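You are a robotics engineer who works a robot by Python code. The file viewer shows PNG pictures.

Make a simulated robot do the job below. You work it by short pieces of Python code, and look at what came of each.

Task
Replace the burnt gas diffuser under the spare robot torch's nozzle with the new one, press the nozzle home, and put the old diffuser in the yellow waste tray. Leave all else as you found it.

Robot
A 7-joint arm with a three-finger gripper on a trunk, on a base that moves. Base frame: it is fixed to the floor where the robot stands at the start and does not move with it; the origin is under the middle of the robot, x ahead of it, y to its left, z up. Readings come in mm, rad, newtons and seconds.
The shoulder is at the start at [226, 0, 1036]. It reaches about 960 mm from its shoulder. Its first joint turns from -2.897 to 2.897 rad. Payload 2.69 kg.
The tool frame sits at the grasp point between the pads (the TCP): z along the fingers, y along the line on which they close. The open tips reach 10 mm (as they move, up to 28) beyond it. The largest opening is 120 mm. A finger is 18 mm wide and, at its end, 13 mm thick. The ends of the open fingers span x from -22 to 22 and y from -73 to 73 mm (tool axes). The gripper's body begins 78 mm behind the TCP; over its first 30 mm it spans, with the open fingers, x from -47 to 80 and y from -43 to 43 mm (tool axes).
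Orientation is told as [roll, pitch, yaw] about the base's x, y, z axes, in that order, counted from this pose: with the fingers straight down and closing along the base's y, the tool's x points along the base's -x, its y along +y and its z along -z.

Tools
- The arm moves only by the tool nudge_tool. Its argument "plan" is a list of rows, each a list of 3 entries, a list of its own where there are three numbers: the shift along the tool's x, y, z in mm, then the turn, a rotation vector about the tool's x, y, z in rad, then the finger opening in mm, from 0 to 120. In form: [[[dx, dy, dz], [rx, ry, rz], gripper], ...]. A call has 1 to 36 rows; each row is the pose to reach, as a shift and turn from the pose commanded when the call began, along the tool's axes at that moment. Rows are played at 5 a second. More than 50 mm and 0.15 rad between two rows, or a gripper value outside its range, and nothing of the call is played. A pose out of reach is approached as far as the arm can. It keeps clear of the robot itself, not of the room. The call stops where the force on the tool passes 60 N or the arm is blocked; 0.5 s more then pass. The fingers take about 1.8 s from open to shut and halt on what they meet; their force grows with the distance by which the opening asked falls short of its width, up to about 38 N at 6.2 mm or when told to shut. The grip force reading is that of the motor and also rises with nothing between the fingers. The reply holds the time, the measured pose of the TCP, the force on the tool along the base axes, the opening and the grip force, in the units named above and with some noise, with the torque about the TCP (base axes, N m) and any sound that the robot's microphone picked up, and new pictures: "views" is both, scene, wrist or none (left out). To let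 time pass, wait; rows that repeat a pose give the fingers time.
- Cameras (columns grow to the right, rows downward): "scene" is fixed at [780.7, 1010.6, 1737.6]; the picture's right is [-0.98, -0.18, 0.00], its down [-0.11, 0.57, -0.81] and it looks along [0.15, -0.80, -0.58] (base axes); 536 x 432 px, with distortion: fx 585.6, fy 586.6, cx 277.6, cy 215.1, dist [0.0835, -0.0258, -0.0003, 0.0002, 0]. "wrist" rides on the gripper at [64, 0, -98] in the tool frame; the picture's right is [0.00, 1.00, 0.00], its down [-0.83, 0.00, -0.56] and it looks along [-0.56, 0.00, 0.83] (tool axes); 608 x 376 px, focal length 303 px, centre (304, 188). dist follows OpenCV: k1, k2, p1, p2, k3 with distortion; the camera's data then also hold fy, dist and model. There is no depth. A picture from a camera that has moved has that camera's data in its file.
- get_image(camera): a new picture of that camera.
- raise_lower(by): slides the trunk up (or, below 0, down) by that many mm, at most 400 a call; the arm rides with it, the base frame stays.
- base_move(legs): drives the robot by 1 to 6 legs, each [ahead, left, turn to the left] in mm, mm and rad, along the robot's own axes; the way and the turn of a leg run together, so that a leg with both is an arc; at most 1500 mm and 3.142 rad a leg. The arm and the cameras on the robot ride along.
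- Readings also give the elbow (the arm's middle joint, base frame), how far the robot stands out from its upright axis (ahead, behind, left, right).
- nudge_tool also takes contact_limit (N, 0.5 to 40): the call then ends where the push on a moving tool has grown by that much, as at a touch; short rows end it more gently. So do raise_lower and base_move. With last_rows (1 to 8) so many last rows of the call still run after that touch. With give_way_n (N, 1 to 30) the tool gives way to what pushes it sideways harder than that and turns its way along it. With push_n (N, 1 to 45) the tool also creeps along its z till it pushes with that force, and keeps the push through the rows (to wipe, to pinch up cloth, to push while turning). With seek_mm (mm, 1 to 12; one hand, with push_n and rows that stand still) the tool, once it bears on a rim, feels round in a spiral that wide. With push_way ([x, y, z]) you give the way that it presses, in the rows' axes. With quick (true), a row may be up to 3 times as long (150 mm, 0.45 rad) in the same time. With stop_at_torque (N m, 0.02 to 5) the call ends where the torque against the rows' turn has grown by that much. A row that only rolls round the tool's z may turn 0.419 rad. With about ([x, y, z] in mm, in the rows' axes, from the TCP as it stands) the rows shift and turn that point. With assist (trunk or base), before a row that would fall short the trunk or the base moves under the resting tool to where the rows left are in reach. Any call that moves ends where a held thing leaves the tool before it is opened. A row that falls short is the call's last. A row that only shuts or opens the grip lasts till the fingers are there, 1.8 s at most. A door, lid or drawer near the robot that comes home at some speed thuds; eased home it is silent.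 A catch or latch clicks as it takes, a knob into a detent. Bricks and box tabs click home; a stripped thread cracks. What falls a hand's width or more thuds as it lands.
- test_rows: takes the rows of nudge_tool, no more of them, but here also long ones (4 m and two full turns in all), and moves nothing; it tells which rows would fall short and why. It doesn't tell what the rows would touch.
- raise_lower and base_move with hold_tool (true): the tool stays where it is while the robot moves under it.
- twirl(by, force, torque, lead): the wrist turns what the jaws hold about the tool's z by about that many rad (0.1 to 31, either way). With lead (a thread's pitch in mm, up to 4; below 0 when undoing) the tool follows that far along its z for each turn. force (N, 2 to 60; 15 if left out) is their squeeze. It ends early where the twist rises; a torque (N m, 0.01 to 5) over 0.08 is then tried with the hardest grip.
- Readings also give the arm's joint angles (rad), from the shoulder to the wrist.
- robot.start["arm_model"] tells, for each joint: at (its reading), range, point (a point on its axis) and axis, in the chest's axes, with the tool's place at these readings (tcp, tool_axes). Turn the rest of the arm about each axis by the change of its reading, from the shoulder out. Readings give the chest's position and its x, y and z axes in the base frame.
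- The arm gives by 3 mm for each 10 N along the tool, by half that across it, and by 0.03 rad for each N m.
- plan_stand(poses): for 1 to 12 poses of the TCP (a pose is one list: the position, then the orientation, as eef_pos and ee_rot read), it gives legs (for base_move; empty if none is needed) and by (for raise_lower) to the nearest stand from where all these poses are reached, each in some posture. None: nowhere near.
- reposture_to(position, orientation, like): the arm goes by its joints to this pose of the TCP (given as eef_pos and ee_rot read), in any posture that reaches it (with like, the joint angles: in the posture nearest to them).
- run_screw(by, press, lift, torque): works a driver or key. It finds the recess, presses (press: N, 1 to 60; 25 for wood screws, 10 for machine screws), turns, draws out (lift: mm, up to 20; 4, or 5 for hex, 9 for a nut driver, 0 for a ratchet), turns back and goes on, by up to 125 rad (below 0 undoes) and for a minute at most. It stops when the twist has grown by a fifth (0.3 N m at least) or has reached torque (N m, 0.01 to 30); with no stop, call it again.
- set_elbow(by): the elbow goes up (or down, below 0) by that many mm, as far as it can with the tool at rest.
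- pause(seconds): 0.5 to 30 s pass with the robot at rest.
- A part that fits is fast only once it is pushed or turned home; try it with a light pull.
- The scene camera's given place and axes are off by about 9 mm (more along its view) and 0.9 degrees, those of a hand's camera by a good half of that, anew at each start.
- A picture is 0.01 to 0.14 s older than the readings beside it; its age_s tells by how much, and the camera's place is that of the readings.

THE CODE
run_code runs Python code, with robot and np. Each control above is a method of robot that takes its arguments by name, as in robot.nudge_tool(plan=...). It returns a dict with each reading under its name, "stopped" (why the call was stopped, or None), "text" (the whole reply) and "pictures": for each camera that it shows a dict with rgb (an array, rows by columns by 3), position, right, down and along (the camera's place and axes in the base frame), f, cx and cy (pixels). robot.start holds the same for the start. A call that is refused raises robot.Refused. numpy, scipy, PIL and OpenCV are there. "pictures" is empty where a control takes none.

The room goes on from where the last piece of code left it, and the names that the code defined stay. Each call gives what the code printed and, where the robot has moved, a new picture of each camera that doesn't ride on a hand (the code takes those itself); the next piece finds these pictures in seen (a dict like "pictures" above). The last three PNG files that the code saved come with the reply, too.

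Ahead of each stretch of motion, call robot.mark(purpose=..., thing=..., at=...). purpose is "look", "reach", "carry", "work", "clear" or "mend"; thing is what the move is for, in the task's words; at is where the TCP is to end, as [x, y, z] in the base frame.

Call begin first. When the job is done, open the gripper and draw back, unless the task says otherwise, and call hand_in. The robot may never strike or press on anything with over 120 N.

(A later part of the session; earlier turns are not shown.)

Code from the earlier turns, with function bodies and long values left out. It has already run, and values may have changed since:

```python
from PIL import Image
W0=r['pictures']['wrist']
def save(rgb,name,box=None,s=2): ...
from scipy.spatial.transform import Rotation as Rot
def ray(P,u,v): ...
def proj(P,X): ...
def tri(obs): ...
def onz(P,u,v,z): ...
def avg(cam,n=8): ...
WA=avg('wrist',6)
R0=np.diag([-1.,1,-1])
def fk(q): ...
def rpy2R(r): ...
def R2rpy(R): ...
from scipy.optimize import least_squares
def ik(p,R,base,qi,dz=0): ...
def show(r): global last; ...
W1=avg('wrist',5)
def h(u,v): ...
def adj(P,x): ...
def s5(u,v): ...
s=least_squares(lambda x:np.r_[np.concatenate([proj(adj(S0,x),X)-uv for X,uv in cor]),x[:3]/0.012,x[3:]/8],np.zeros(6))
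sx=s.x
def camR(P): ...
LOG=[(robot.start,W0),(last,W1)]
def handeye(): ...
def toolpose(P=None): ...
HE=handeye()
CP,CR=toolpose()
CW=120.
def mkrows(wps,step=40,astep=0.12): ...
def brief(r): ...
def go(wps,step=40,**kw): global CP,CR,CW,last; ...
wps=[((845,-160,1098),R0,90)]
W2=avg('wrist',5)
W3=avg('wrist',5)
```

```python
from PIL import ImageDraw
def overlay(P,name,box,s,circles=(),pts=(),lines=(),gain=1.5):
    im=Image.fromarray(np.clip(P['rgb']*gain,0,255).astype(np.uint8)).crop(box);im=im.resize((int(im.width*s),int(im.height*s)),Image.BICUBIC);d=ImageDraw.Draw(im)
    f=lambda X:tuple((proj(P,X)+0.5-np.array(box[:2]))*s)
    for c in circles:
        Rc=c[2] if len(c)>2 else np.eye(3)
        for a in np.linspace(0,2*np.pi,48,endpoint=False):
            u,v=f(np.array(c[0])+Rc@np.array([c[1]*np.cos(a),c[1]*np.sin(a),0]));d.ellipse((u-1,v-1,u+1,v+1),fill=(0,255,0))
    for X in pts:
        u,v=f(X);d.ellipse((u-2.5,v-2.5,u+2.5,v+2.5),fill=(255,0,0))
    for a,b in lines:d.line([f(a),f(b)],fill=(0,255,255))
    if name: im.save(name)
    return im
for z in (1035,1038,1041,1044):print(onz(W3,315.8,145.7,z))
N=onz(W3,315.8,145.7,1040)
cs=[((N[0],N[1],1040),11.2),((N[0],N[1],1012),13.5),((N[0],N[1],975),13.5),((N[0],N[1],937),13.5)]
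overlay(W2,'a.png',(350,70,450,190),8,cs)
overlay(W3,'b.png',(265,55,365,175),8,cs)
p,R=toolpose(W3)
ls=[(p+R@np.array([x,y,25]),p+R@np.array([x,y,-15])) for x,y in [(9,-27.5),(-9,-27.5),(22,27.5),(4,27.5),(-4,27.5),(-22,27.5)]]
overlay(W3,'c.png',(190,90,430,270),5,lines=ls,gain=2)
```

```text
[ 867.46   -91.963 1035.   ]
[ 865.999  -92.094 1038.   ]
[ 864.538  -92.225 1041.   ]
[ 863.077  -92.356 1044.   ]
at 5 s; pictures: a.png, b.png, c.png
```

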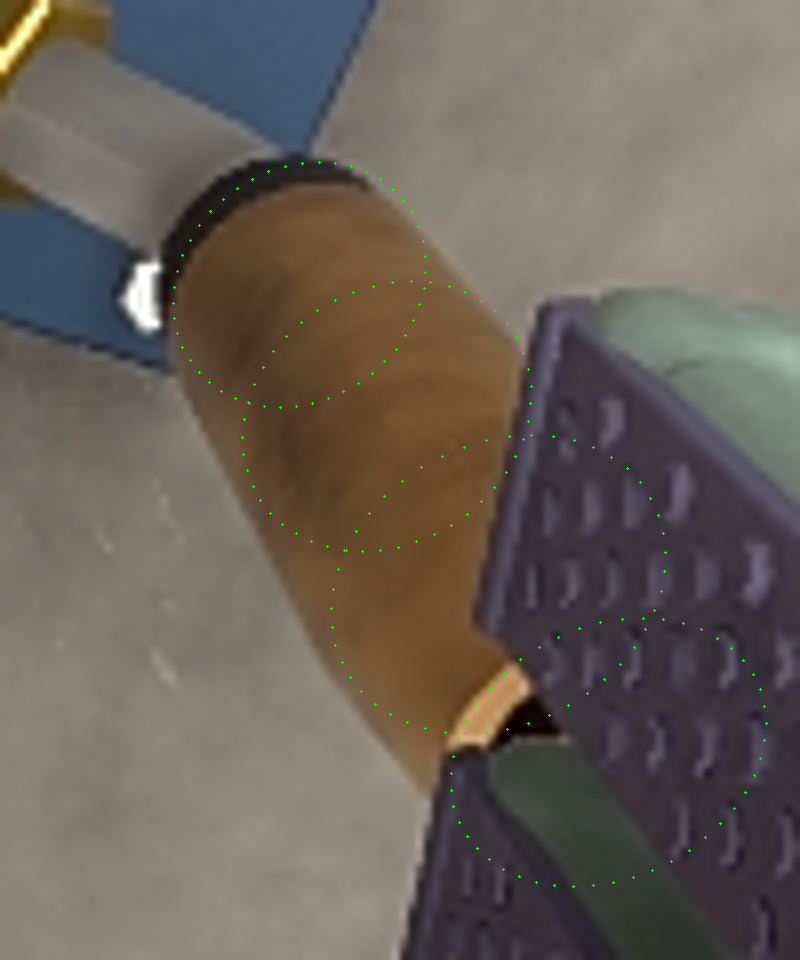

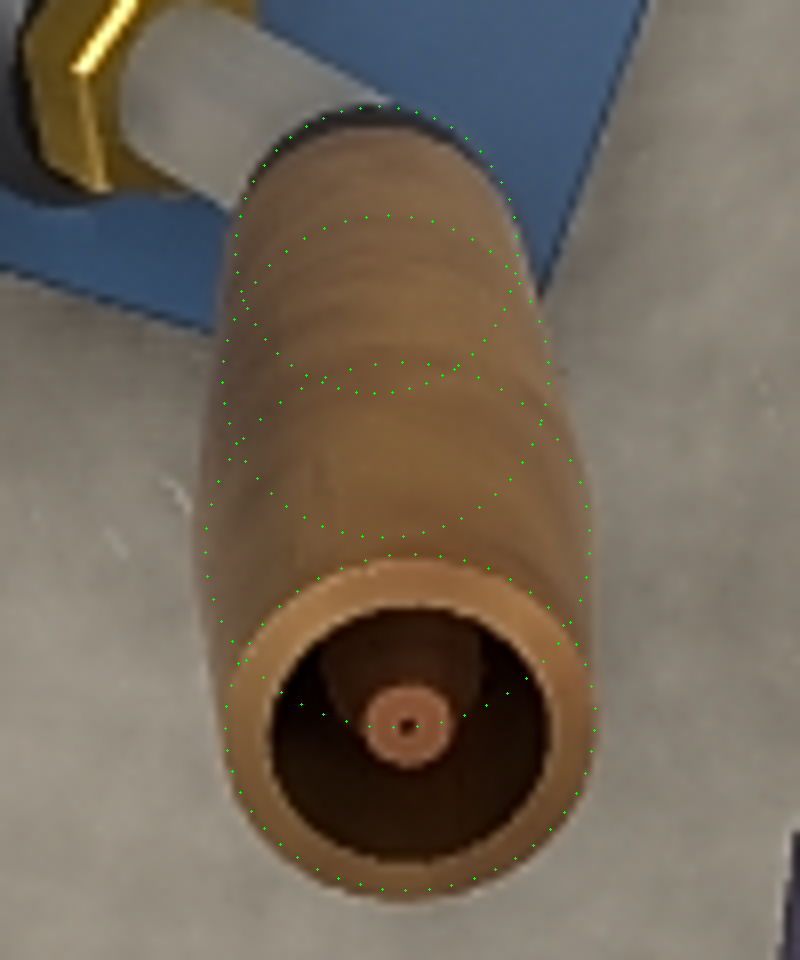

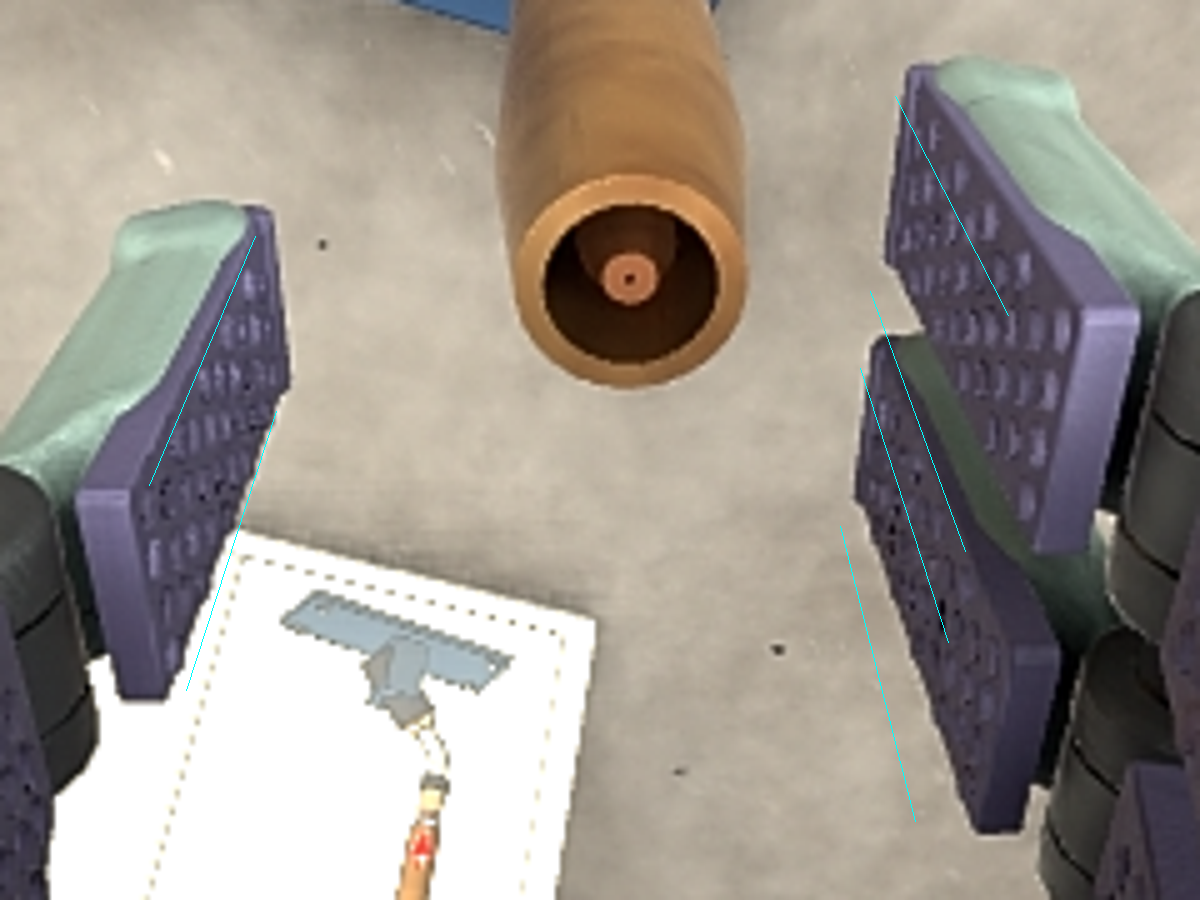

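```python
def blob(P,u,v,r=3,dark=True):
    g=P['rgb'].mean(2)
    for it in range(3):
        ui,vi=int(round(u)),int(round(v));w=g[vi-r:vi+r+1,ui-r:ui+r+1]
        bg=np.median(np.r_[w[0],w[-1],w[:,0],w[:,-1]]);a=(bg-w) if dark else (w-bg)
        a=np.clip(a-0.3*a.max(),0,None);yy,xx=np.mgrid[-r:r+1,-r:r+1]
        u,v=ui+(a*xx).sum()/a.sum(),vi+(a*yy).sum()/a.sum()
    return u,v
WS={0:WA,1:W1,2:W2,3:W3}
F={'s1':{0:(774,568),1:(747,359),2:(465,319),3:(357,309)},
's2':{0:(731,457),1:(683,167),2:(337,110),3:(191,77)},
's3':{1:(893,333),2:(608,291),3:(509,278)},
's4':{2:(765,442),3:(691,440)},
'b1':{0:(871,408),1:(871,60)},
'b2':{0:(827,472),1:(811,183),2:(463,125),3:(327,93)},
'b3':{1:(1130,157),2:(791,96),3:(683,60)},
'hole':{2:(1200,175),3:(1134,146)}}
OB=[]
for n,d in F.items():
    for k,uv in d.items():
        OB.append((n,k,np.array(blob(WS[k],*h(*uv),r=3 if n[0]=='s' else 8,dark=n[0]!='b'))))
def cal(P,x):
    p,R=toolpose(P);return adj(P,np.r_[R@x[:3],R@x[3:6]])
names=list(F)
X0=np.array([tri([(WS[k],*uv) for m,k,uv in OB if m==n])[0] for n in names])
def c5(u,v):return np.array([190+u/5-.5,90+v/5-.5])
fc=[((9,-1,0),c5(272,208)),((-9,-1,0),c5(291,388)),((22,1,0),c5(907,66)),((4,1,0),c5(884,262)),((-4,1,0),c5(873,338)),((-22,1,0),c5(853,497)),
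((9,-1,1),c5(131,490)),((-9,-1,1),c5(167,700)),((22,1,1),c5(1082,310)),((4,1,1),c5(1034,553)),((-4,1,1),c5(1014,648)),((-22,1,1),c5(976,833))]
p3,R3=toolpose(W3)
def res(x):
    C={k:cal(P,x) for k,P in WS.items()};X=x[10:].reshape(-1,3)
    r=[(proj(C[k],X[names.index(n)])-0.5-uv)/0.3 for n,k,uv in OB]
    r+=[(proj(C[3],p3+R3@np.array([a,b*(27.5+x[8]),x[6]-c*x[7]]))-0.5-uv)/0.6 for (a,b,c),uv in fc]
    r+=[x[:3]/0.008,x[3:6]/4,[(x[6]-26.5)/1.5,x[8]/0.4],(X[:4,2]-x[9])/0.3]
    return np.concatenate(r)
s=least_squares(res,np.r_[np.zeros(6),26,45,0,801,X0.ravel()])
print(s.x[:10].round(4),np.sqrt(np.diag(np.linalg.inv(s.jac.T@s.jac)))[:10]);print(s.fun.round(1));print(s.x[10:].reshape(-1,3))
CX=s.x[:6].copy()
def C(P):
    Q=cal(P,CX);Q['cx']=P['cx']-.5;Q['cy']=P['cy']-.5;return Q
print(tri([(C(W3),315.8,145.7),(C(W2),*proj(W2,N)+np.array([-.5,0]))]))
```

```text
Traceback (most recent call last):
  File "code12", line 22, in <module>
    OB.append((n,k,np.array(blob(WS[k],*h(*uv),r=3 if n[0]=='s' else 8,dark=n[0]!='b'))))
                            ~~~~^^^^^^^^^^^^^^^^^^^^^^^^^^^^^^^^^^^^^^^^^^^^^^^^^^^^^^
  File "code12", line 8, in blob
    u,v=ui+(a*xx).sum()/a.sum(),vi+(a*yy).sum()/a.sum()
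            ~^~~
ValueError: operands could not be broadcast together with shapes (17,16) (17,17)
at 5 s; pictures: none, as the robot has not moved
```

```python
OB=[]
for n,d in F.items():
    for k,uv in d.items():
        OB.append((n,k,np.array(blob(WS[k],*h(*uv),r={'s':3,'b':8,'h':6}[n[0]],dark=n[0]!='b'))))
def cal(P,x):
    p,R=toolpose(P);return adj(P,np.r_[R@x[:3],R@x[3:6]])
names=list(F)
X0=np.array([tri([(WS[k],*uv) for m,k,uv in OB if m==n])[0] for n in names])
def c5(u,v):return np.array([190+u/5-.5,90+v/5-.5])
fc=[((9,-1,0),c5(272,208)),((-9,-1,0),c5(291,388)),((22,1,0),c5(907,66)),((4,1,0),c5(884,262)),((-4,1,0),c5(873,338)),((-22,1,0),c5(853,497)),
((9,-1,1),c5(131,490)),((-9,-1,1),c5(167,700)),((22,1,1),c5(1082,310)),((4,1,1),c5(1034,553)),((-4,1,1),c5(1014,648)),((-22,1,1),c5(976,833))]
p3,R3=toolpose(W3)
def res(x):
    C={k:cal(P,x) for k,P in WS.items()};X=x[10:].reshape(-1,3)
    r=[(proj(C[k],X[names.index(n)])-0.5-uv)/0.3 for n,k,uv in OB]
    r+=[(proj(C[3],p3+R3@np.array([a,b*(27.5+x[8]),x[6]-c*x[7]]))-0.5-uv)/0.6 for (a,b,c),uv in fc]
    r+=[x[:3]/0.008,x[3:6]/4,[(x[6]-26.5)/1.5,x[8]/0.4],(X[:4,2]-x[9])/0.3]
    return np.concatenate(r)
s=least_squares(res,np.r_[np.zeros(6),26,45,0,801,X0.ravel()])
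print(s.x[:10].round(4),np.sqrt(np.diag(np.linalg.inv(s.jac.T@s.jac)))[:10]);print(s.fun.round(1));print(s.x[10:].reshape(-1,3))
CX=s.x[:6].copy()
def C(P):
    Q=cal(P,CX);Q['cx']=P['cx']-.5;Q['cy']=P['cy']-.5;return Q
print(tri([(C(W3),315.8,145.7),(C(W2),*proj(W2,N)+np.array([-.5,0]))]))
```

```text
[ -0.011   0.014   0.001  -2.981  -2.764  -2.829  26.758  47.395   1.267
 800.736] [0.002 0.002 0.001 0.333 0.227 1.545 1.405 0.389 0.16  1.58 ]
[-0.1  1.7 -0.1 -1.5  0.3  2.3 -0.1 -1.7 -0.1  1.6 -0.5 -0.5  0.3  1.8
  0.2 -2.  -1.7 -1.   1.1  2.   0.5 -1.4  1.   1.8 -0.9 -1.6  0.3 -0.
 -0.2  0.   1.8 -2.5 -0.3  0.6  0.3  2.6 -1.1 -1.3 -0.5 -0.   1.5  1.5
 -0.9 -1.4  0.  -0.  -0.   0.  -3.9 -0.8 -3.6 -2.2  3.3 -0.9  2.5 -1.6
  2.8 -1.   2.6 -1.1  2.7  0.8  3.5  2.6 -1.5 -0.7 -2.5  0.8 -2.4  0.8
 -2.6  1.5 -1.4  1.8  0.1 -0.7 -0.7 -0.7  0.2  3.2 -0.3 -0.3  0.7 -0.1]
[[ 991.584 -268.956  800.642]
 [ 848.15  -328.346  800.652]
 [ 968.807 -162.468  800.942]
 [1108.158  -30.357  800.707]
 [ 785.675 -227.042  813.742]
 [ 853.848 -249.374  817.542]
 [ 837.113  -58.2    820.119]
 [ 883.485  211.013  809.165]]
(array([ 866.091,  -93.336, 1042.644]), [0.0, 0.0])
at 5 s; pictures: none, as the robot has not moved
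```

```python
go([((865.8,-92.6,1062),R0,50),((865.8,-92.6,1000),R0,42)],step=22)
W4=avg('wrist',5);save(W4['rgb'],'a.png');overlay(W4,'b.png',(204,80,404,340),4,gain=1.8)
```

```text
{'stopped': None, 'time_s': 6.1, 'eef_pos': [866.4, -93.3, 998.6], 'ee_rot': [0.002, -0.001, 0.005], 'contact_force': [0.2, -0.3, 0.3], 'moment': [-0.01, 0.03, 0.02], 'width': 41.6, 'grasp_force': 0.1, 'joint angles': [-0.656, 1.855, 1.23, 1.929, 1.182, 1.777, 1.775], 'elbow': [760.3, 239.9, 1146.7], "joints allow a turn about the tool's z of": [1.222, -4.887], 'trunk travel left (down, up)': [-613.0, 0.0]}
pose [865.818 -93.887 998.674] [ 0.006 -0.004  0.001] cmd [ 865.8  -92.6 1000. ]
at 6 s; pictures: scene, a.png, b.png
```

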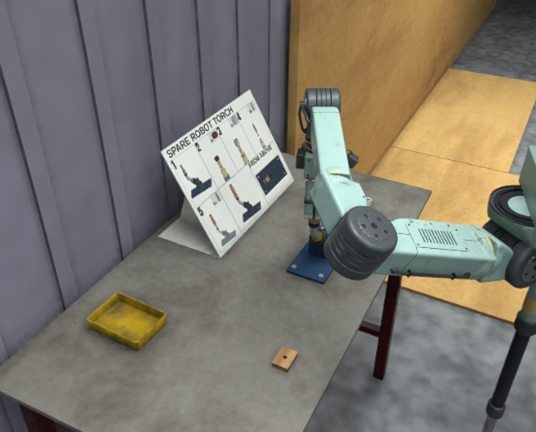

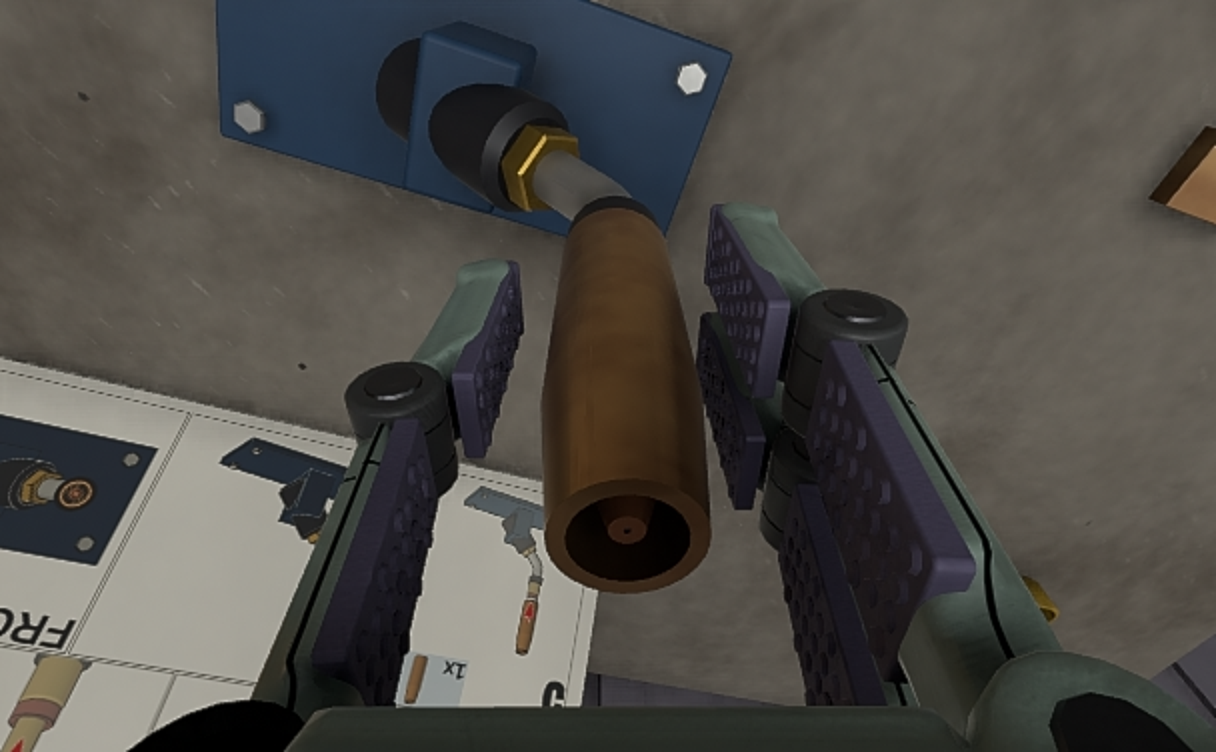

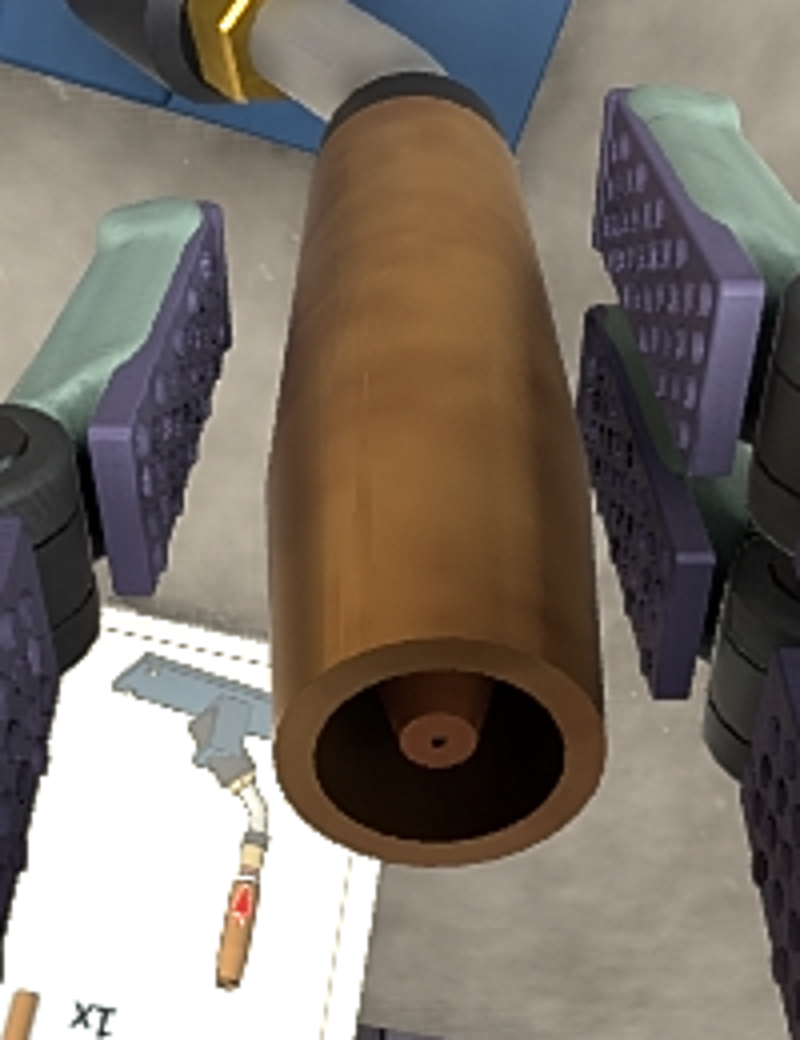

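```python
WS[4]=W4
t3=blob(W3,315.5,145.3,2);t4=blob(W4,313,264.7,3);print(t3,t4)
print(tri([(W3,*t3),(W4,*t4)]),tri([(C(W3),*t3),(C(W4),*t4)]))
OB=[o for o in OB if o[0][0]=='s']+[('tip',3,np.array(t3)),('tip',4,np.array(t4)),('s1',4,np.array(blob(W4,*h(302,366)))),('s2',4,np.array(blob(W4,*h(83,96),r=5)))]
for n,d in {'b2':{0:(827,472),1:(811,183),2:(463,125),3:(326.5,93),4:(248,117)},'b3':{1:(1130,157),2:(791,96),3:(683,60),4:(692,78)}}.items():
    for k,uv in d.items():OB.append((n,k,np.array(h(*uv))))
names=['s1','s2','s3','s4','b2','b3','tip']
X0=np.array([tri([(WS[k],*uv) for m,k,uv in OB if m==n])[0] for n in names])
HE=handeye();print(HE)
p3,R3=toolpose(W3)
def res(x):
    nv=len(WS);V=x[11:11+6*nv].reshape(-1,6)
    C={k:cal(adj(P,V[k]),x) for k,P in WS.items()};X=x[11+6*nv:].reshape(-1,3);C3=cal(W3,x)
    r=[(proj(C[k],X[names.index(n)])-0.5-uv)/(0.2 if n[0]!='b' else .5) for n,k,uv in OB]
    r+=[(proj(C3,p3+R3@np.array([a,b*(27.5+x[8]+c*x[10]),x[6]-c*x[7]]))-0.5-uv)/0.6 for (a,b,c),uv in fc]
    r+=[x[:3]/0.008,x[3:6]/4,[(x[6]-26.5)/1.5,x[8]/0.6],(X[:4,2]-x[9])/0.3,V[:,:3].ravel()/0.0007,V[:,3:].ravel()/0.3]
    return np.concatenate(r)
s=least_squares(res,np.r_[np.zeros(6),26,45,0,801,0,np.zeros(6*len(WS)),X0.ravel()])
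print(s.x[:11].round(4),np.sqrt(np.diag(np.linalg.inv(s.jac.T@s.jac)))[:11]);print(s.fun.round(1));print(s.x[11+6*len(WS):].reshape(-1,3))
CX=s.x[:6].copy()
print(toolpose(W4)[0])
```

```text
(np.float64(315.4345822182575), np.float64(145.3371989295272)) (np.float64(312.98416556705325), np.float64(265.3257865129523))
(array([ 864.662,  -91.671, 1040.343]), [0.7, 0.7]) (array([ 865.306,  -93.358, 1043.889]), [0.2, 0.2])
(array([[ 0.004, -0.831, -0.556],
       [ 1.   ,  0.004,  0.002],
       [ 0.001, -0.556,  0.832]]), array([ 64.944,  -0.037, -98.456]))
[ -0.005   0.007   0.002  -2.307  -1.662  -2.061  26.707  45.746   0.207
 800.885   1.857] [0.002 0.002 0.001 0.365 0.217 1.571 1.408 0.433 0.195 1.651 0.161]
[-0.3 -0.   0.1 -0.5 -0.5  0.9 -0.3 -0.3  0.4 -0.2  0.4  0.2 -0.4 -0.3
  0.5  0.2 -0.6  0.   0.5  0.1  0.1 -0.2  1.   0.5 -1.  -0.4  0.5  0.
 -0.3 -0.   0.7 -0.2 -0.5  0.2 -0.5  0.8 -0.1 -0.1  0.2  0.1  0.1 -0.3
  0.2 -0.2 -0.1 -0.5  0.6  0.3 -0.1 -0.1 -0.3  0.2 -0.1  0.6  0.2 -0.9
  0.2  0.3 -0.3 -0.2  0.   0.3  0.   0.2 -0.6  0.2  0.7  0.8  0.8 -0.4
 -0.3  0.  -0.2 -0.4 -0.5 -0.4 -0.7  0.9  0.2 -0.6 -0.4 -0.5  0.1  0.3
  0.4 -0.6  0.3 -0.1 -0.  -0.1 -0.2 -0.4  0.5 -0.   0.7 -1.2  0.5  0.2
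  0.8 -0.4 -0.3  0.2  0.   0.1 -0.1  0.  -0.2 -0.2 -0.5  0.6  0.8  1.3
 -0.5  1.1 -0.8  0.1 -1.6 -0. ]
[[ 994.091 -270.283  800.997]
 [ 850.194 -329.458  800.72 ]
 [ 971.035 -163.537  800.982]
 [1111.039  -30.996  800.843]
 [ 855.855 -250.261  815.198]
 [ 839.812  -57.59   815.084]
 [ 865.318  -92.879 1043.284]]
[866.09  -93.41  999.075]
at 6 s; pictures: none, as the robot has not moved
```

```python
p=CP+np.array([-0.7,0.5,0])
go([(p,R0,34),(p,R0,0),(p,R0,0),(p,R0,0)])
W5=avg('wrist',5);overlay(W5,'b.png',(204,80,404,340),4,gain=1.8)
print(blob(W5,312,264.7,4))
```

```text
{'stopped': None, 'time_s': 7.6, 'eef_pos': [865.8, -92.5, 1000.2], 'ee_rot': [0.002, -0.003, 0.005], 'contact_force': [-0.8, -0.6, -0.5], 'mean force': [0.41, -0.85, -0.14], 'moment': [-0.07, -0.02, 0.05], 'width': 27.7, 'grasp_force': 37.7, 'joint angles': [-0.66, 1.854, 1.229, 1.932, 1.182, 1.777, 1.777], 'elbow': [759.2, 242.2, 1147.0], "joints allow a turn about the tool's z of": [1.222, -4.887], 'trunk travel left (down, up)': [-613.0, 0.0]}
pose [ 865.62   -92.361 1000.128] [ 0.004 -0.003  0.005] cmd [ 865.1  -92.1 1000. ]
(np.float64(308.07403349506967), np.float64(265.3413679762091))
at 8 s; pictures: scene, b.png
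```

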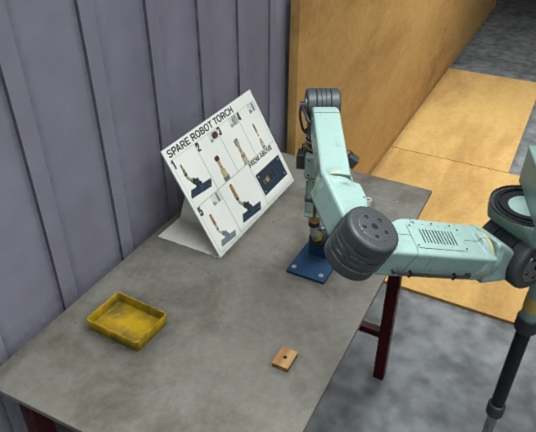

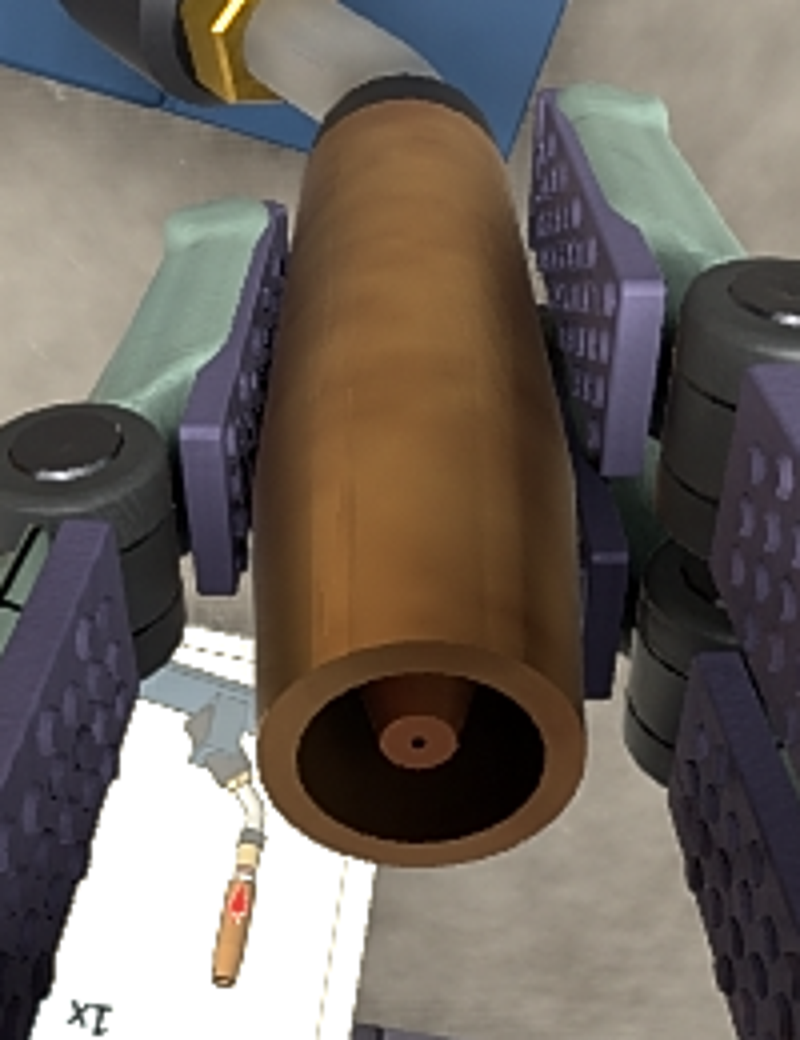

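```python
GP=CP.copy()
print(robot.test_rows(plan=mkrows([(GP+[0,0,118],R0,0)])[0])['text'])
robot.mark(purpose='work',thing='nozzle',at=[865,-92,1116])
go([(GP+[0,0,36],R0,0)],step=4)
W6=avg('wrist',5);overlay(W6,'b.png',(204,60,404,340),4,gain=1.8)
```

```text
every row is in reach
{'stopped': None, 'time_s': 9.8, 'eef_pos': [864.3, -92.2, 1035.1], 'ee_rot': [0.002, -0.001, 0.005], 'contact_force': [0.1, 0.3, -0.9], 'moment': [0.01, 0.0, 0.06], 'width': 27.7, 'grasp_force': 37.7, 'joint angles': [-0.649, 1.899, 1.175, 1.874, 1.129, 1.829, 1.789], 'elbow': [756.3, 235.4, 1166.7], "joints allow a turn about the tool's z of": [1.222, -4.887], 'trunk travel left (down, up)': [-613.0, 0.0], 'heard': 'pop'}
pose [ 864.943  -91.737 1035.042] [ 0.002 -0.003  0.003] cmd [ 865.1  -92.1 1036. ]
at 10 s; pictures: scene, b.png
```

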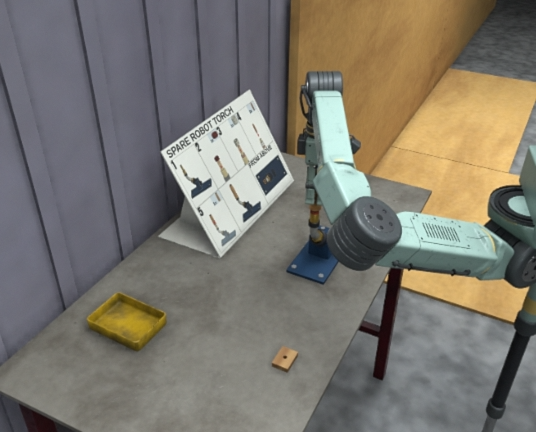

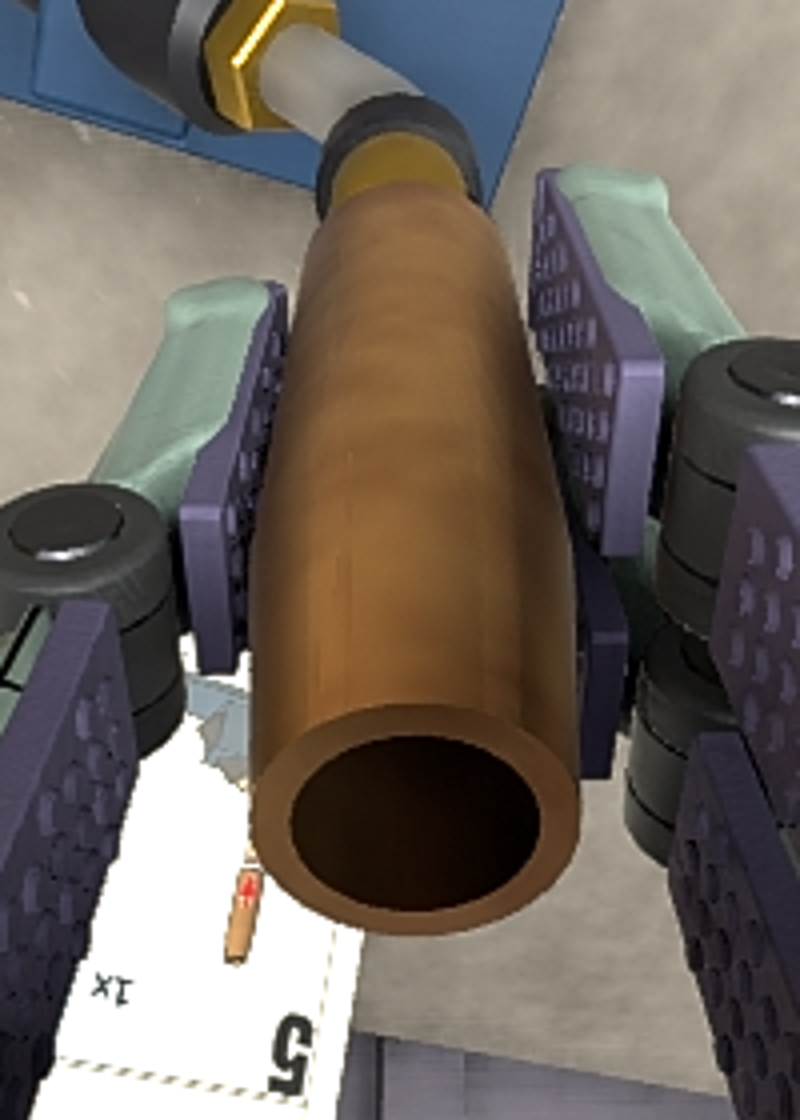

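```python
go([(GP+[0,0,119],R0,0)],step=14)
W7=avg('wrist',5);overlay(W7,'b.png',(244,40,364,170),7,gain=1.8)
S7=avg('scene',6);save(S7['rgb'],'a.png',(290,150,350,260),8)
```

```text
{'stopped': None, 'time_s': 11.4, 'eef_pos': [866.2, -93.1, 1119.7], 'ee_rot': [0.002, -0.001, 0.005], 'contact_force': [0.1, -0.2, -1.8], 'moment': [0.02, 0.01, -0.03], 'width': 27.7, 'grasp_force': 37.7, 'joint angles': [-0.602, 2.007, 1.08, 1.691, 1.04, 1.955, 1.834], 'elbow': [751.4, 214.2, 1203.5], "joints allow a turn about the tool's z of": [1.047, -4.887], 'trunk travel left (down, up)': [-613.0, 0.0]}
pose [ 866.008  -93.235 1119.188] [ 0.006 -0.004  0.004] cmd [ 865.1  -92.1 1119. ]
at 11 s; pictures: scene, b.png, a.png
```

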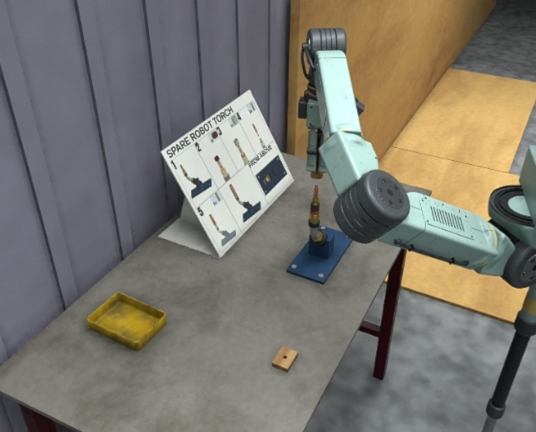

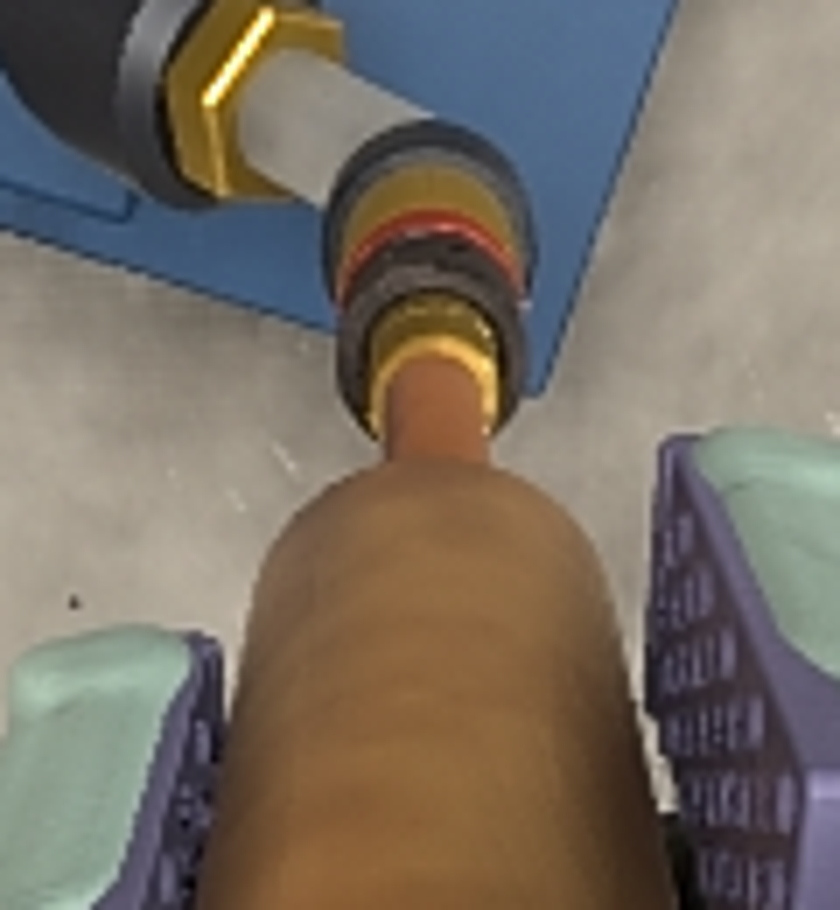

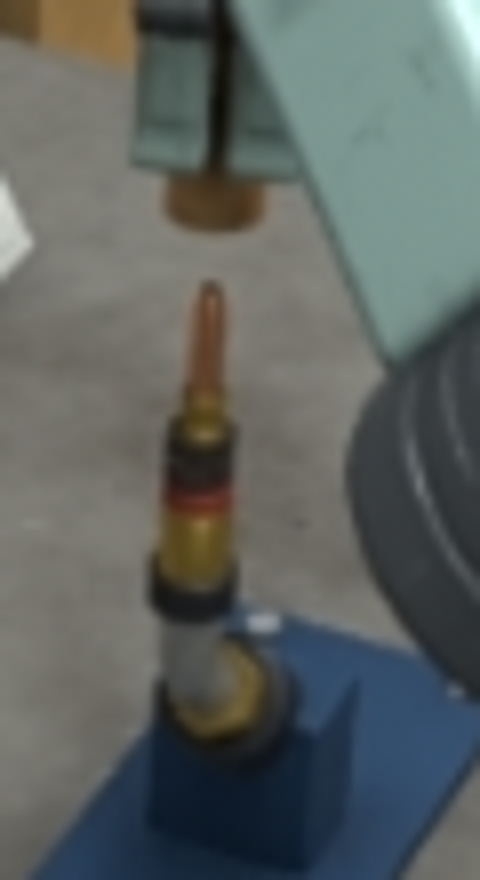

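```python
AXY=np.array([865.3,-92.8])
def zedge(P,u,v,r):
    o,d=ray(C(P),u,v);return o+d*(AXY[0]-r-o[0])/d[0]
print('nozzle bottom',zedge(W5,305.5,104.3,14.1))
SC7=adj(S7,sx)
for n,v in dict(nzb=212,tip=284,holder=395,dtop=428,dbot=478,ringbot=502,collar=566).items():
    o,d=ray(SC7,315,150+v/8-.5);print(n,o+d*(AXY[1]-o[1])/d[1])
PK=np.array([875.,40.])
robot.mark(purpose='carry',thing='nozzle',at=[875,40,858])
wps=[((868,-50,1117),R0,0),((872,0,1090),R0,0),((875,32,1030),R0,0),((875,40,960),R0,0),((875,40,895),R0,0),((875,40,875),R0,0)]
print(robot.test_rows(plan=mkrows(wps)[0])['text'])
go(wps)
W8=avg('wrist',3);save(W8['rgb'],'a.png')
```

```text
nozzle bottom [851.2   -92.16  952.385]
nzb [ 870.571  -92.8   1065.699]
tip [ 869.298  -92.8   1042.478]
holder [ 867.289  -92.8   1005.718]
dtop [866.681 -92.8   994.558]
dbot [865.75  -92.8   977.444]
ringbot [865.298 -92.8   969.14 ]
collar [864.081 -92.8   946.708]
every row is in reach
{'stopped': None, 'time_s': 13.9, 'eef_pos': [874.8, 42.2, 874.7], 'ee_rot': [0.002, -0.003, 0.005], 'contact_force': [-0.2, 1.3, -1.6], 'moment': [0.02, 0.03, -0.03], 'width': 27.7, 'grasp_force': 38.1, 'joint angles': [-1.033, 1.702, 1.436, 2.126, 1.395, 1.618, 2.033], 'elbow': [679.7, 347.0, 1086.0], "joints allow a turn about the tool's z of": [0.873, -5.061], 'trunk travel left (down, up)': [-613.0, 0.0]}
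pose [876.265  41.945 874.926] [ 0.005 -0.004  0.005] cmd [875.  40. 875.]
at 14 s; pictures: scene, a.png
```

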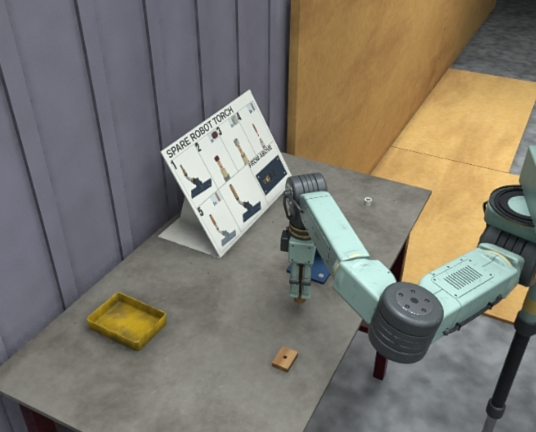

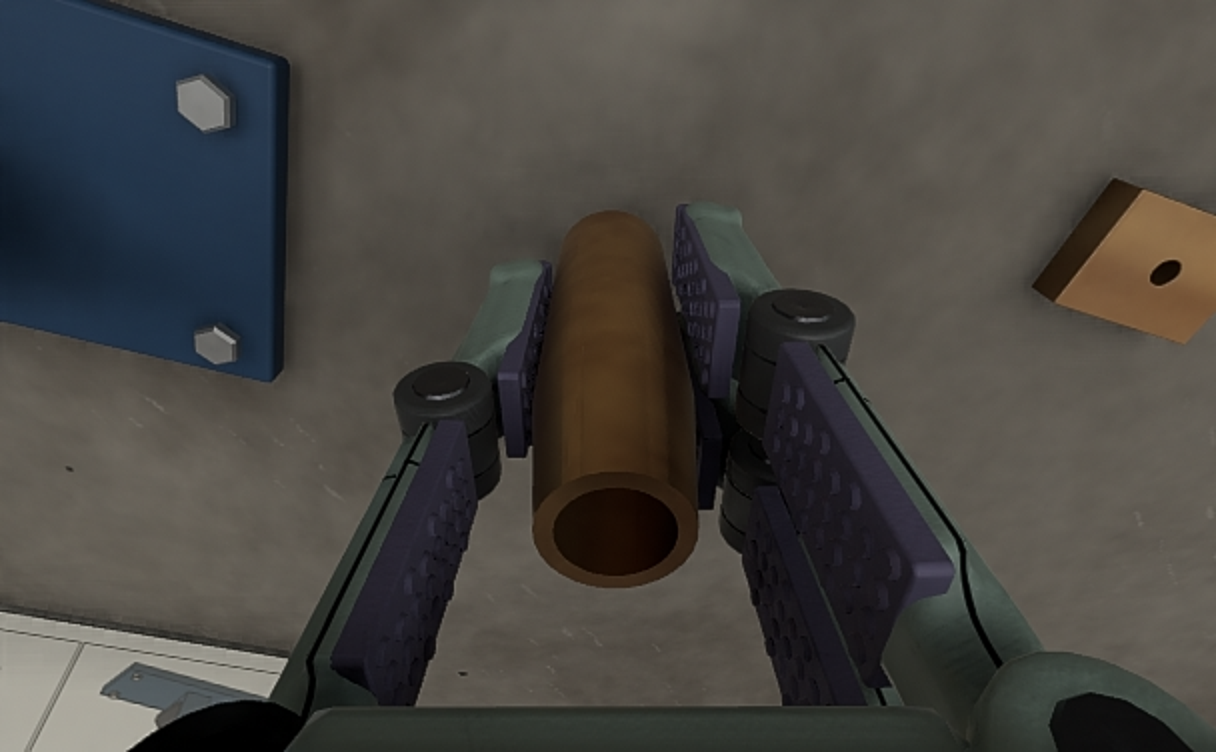

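```python
go([((875,40,860),R0,0,5),((875,40,842),R0,0,1.5)],contact_limit=3)
W9=avg('wrist',3);overlay(W9,'b.png',(204,60,404,340),3,gain=1.8)
```

```text
time_s: 16.6
eef_pos: [874.4, 40.3, 852.4]
ee_rot: [0.002, -0.003, 0.005]
contact_force: [0.5, 0.2, 0.3]
moment: [0.01, 0.0, -0.01]
width: 27.7
grasp_force: 38.2
joint angles: [-1.03, 1.676, 1.485, 2.138, 1.442, 1.588, 2.025]
elbow: [682.9, 347.0, 1077.1]
joints allow a turn about the tool's z of: [0.873, -5.061]
trunk travel left (down, up): [-613.0, 0.0]
robot x, y, heading: [246.6, 54.4, 0.001]
stands out: [679.0, 306.0, 353.0, 306.0]
chest position: [369.1, 59.1, 1037.1]
chest axes: [[1.0, 0.0001, 0.0], [-0.0001, 1.0, 0.0], [0.0, 0.0, 1.0]]
stopped in row 11: the force on the tool changed by as much as was asked; the commanded pose now lies on the row's line, as far along as the tool got
pose [875.335  40.199 851.638] [ 0.004 -0.003  0.004] cmd [875.335  40.199 851.638]
at 17 s; pictures: scene, b.png
```

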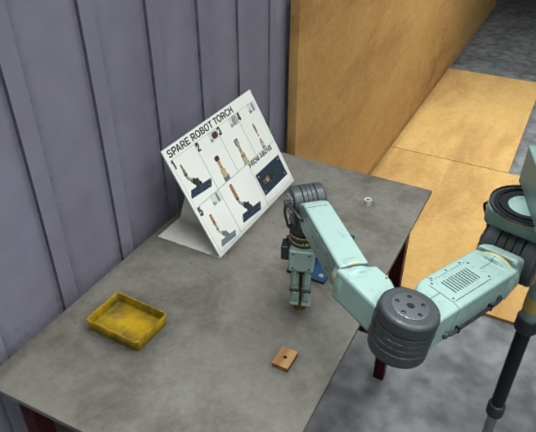

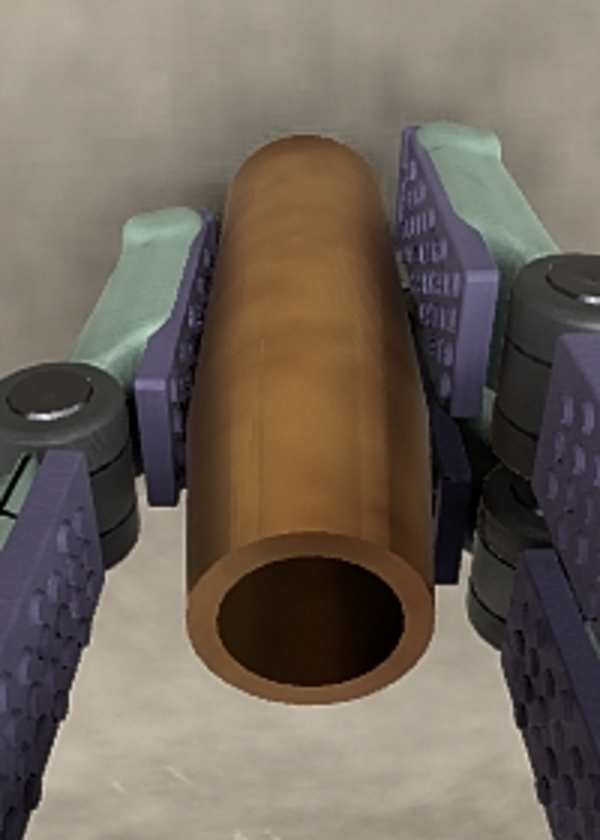

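```python
CP=np.array([875,40,852.]);CR=R0.copy();PKP=CP.copy()
robot.mark(purpose='clear',thing='nozzle',at=[875,40,945])
go([(CP,R0,30),(CP,R0,36),(CP+[0,0,3],R0,42),(CP+[0,0,20],R0,44),(CP+[0,0,95],R0,44)])
W10=avg('wrist',3);overlay(W10,'a.png',(204,40,404,240),4,gain=1.8)
robot.mark(purpose='reach',thing='burnt gas diffuser',at=[865,-92,1008])
go([((874,30,1020),R0,42),((871,-5,1075),R0,40),((868,-50,1090),R0,38),((865.1,-92.3,1085),R0,36)])
W11=avg('wrist',5);overlay(W11,'b.png',(244,50,364,180),7,gain=1.8)
```

```text
{'stopped': None, 'time_s': 18.6, 'eef_pos': [874.0, 39.6, 947.2], 'ee_rot': [0.002, -0.003, 0.005], 'contact_force': [0.1, -0.2, -0.7], 'moment': [-0.01, 0.02, 0.02], 'width': 44.0, 'grasp_force': 0.0, 'joint angles': [-1.025, 1.789, 1.292, 2.065, 1.248, 1.707, 2.047], 'elbow': [682.6, 340.0, 1124.3], "joints allow a turn about the tool's z of": [0.873, -5.236], 'trunk travel left (down, up)': [-613.0, 0.0]}
pose [874.551  40.339 947.749] [ 0.003 -0.003  0.005] cmd [875.  40. 947.]
{'stopped': None, 'time_s': 20.8, 'eef_pos': [862.6, -91.8, 1084.4], 'ee_rot': [0.0, 0.0, 0.005], 'contact_force': [-0.7, 0.3, -0.8], 'moment': [0.03, -0.02, -0.04], 'width': 34.8, 'grasp_force': 0.1, 'joint angles': [-0.675, 2.059, 1.176, 1.773, 0.997, 1.813, 1.869], 'elbow': [733.9, 226.3, 1216.9], "joints allow a turn about the tool's z of": [1.222, -4.887], 'trunk travel left (down, up)': [-613.0, 0.0]}
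pose [ 864.62   -92.901 1085.494] [ 0.001 -0.001  0.003] cmd [ 865.1  -92.3 1085. ]
at 21 s; pictures: scene, a.png, b.png
```

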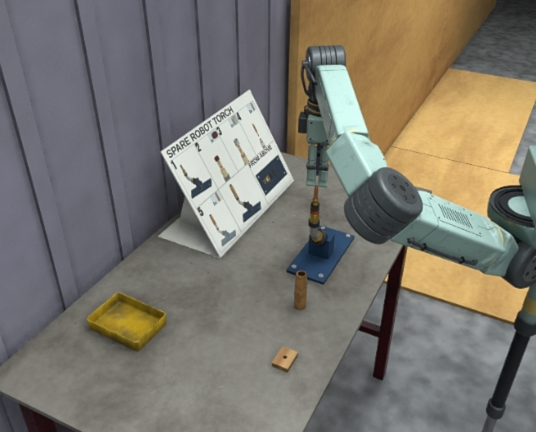

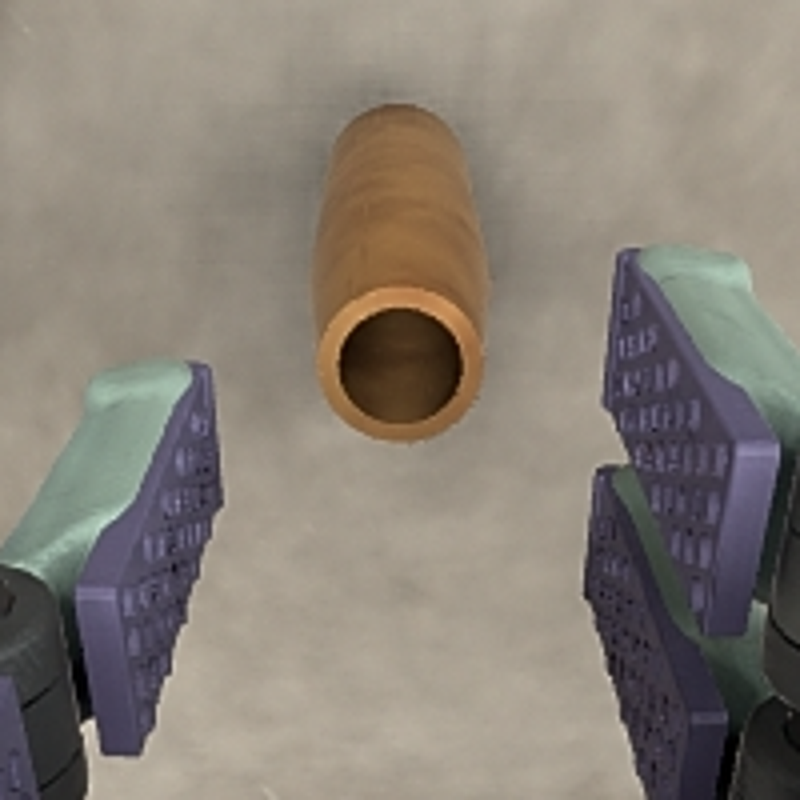

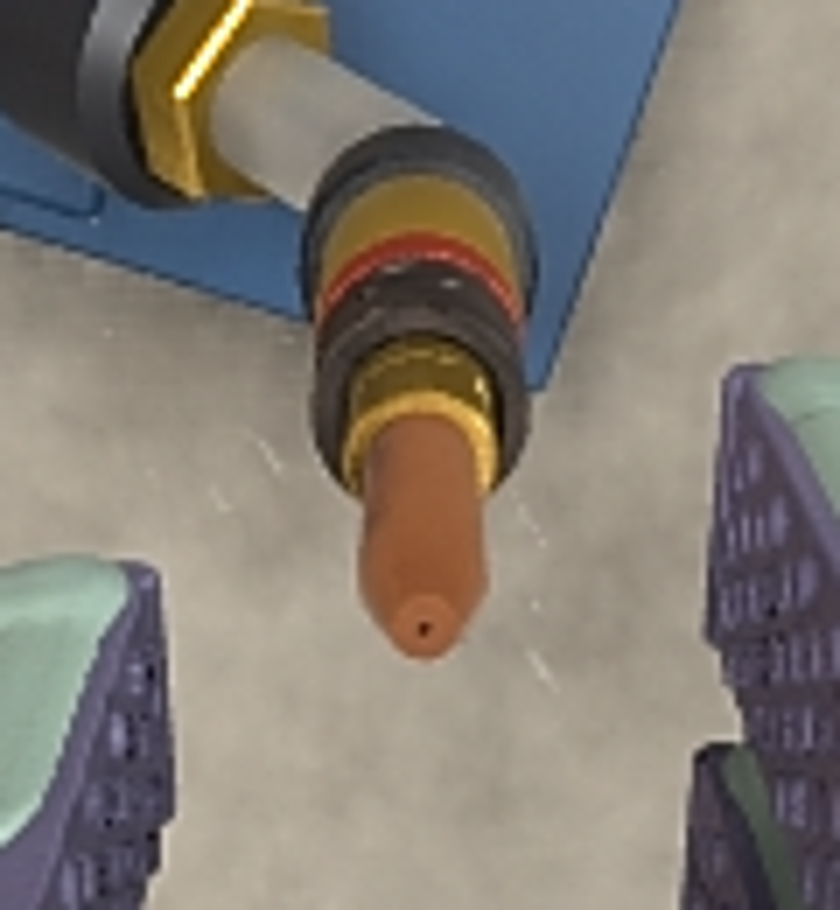

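```python
def c7(u,v,b=(244,50),s=7):return b[0]+u/s-.5,b[1]+v/s-.5
t11=blob(W11,*c7(424,628),2);print(tri([(C(W11),*t11),(C(W4),*t4)]),onz(C(W11),*t11,1043.3))
for n,uv,r in [('ringbot',(420,232),10),('dbot',(420,259),10),('dtop',(420,312),10),('holder',(420,392),6.6),('seatbot',(420,176),10.5)]:
    print(n,zedge(W11,*c7(*uv),r))
dist=(np.array([865.3,-92.8,996])-C(W11)['position'])@C(W11)['along'];print('OD',(531-311)/7*dist/302.7,'holder',(499-343)/7*(dist-10)/302.7)
go([((865.1,-92.3,1014),R0,34)],step=20)
W12=avg('wrist',5);overlay(W12,'b.png',(234,80,374,260),6,gain=2)
```

```text
(array([ 867.185,  -92.85 , 1041.661]), [0.6, 0.6]) [ 866.494  -93.445 1043.3  ]
ringbot [855.3   -93.471 976.271]
dbot [855.3   -93.521 985.857]
dtop [ 855.3    -93.607 1002.648]
holder [ 858.7    -93.645 1013.574]
seatbot [854.8   -93.368 955.844]
OD 20.09193294903382 holder 13.510775936936426
{'stopped': None, 'time_s': 22.0, 'eef_pos': [864.3, -94.2, 1013.2], 'ee_rot': [0.0, 0.0, 0.003], 'contact_force': [0.5, -0.5, 0.5], 'moment': [0.02, -0.04, -0.02], 'width': 34.8, 'grasp_force': 0.0, 'joint angles': [-0.691, 1.977, 1.272, 1.908, 1.087, 1.696, 1.831], 'elbow': [741.9, 238.0, 1189.5], "joints allow a turn about the tool's z of": [1.222, -4.887], 'trunk travel left (down, up)': [-613.0, 0.0]}
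pose [ 865.019  -93.096 1013.76 ] [ 0.003 -0.002  0.002] cmd [ 865.1  -92.3 1014. ]
at 22 s; pictures: scene, b.png
```

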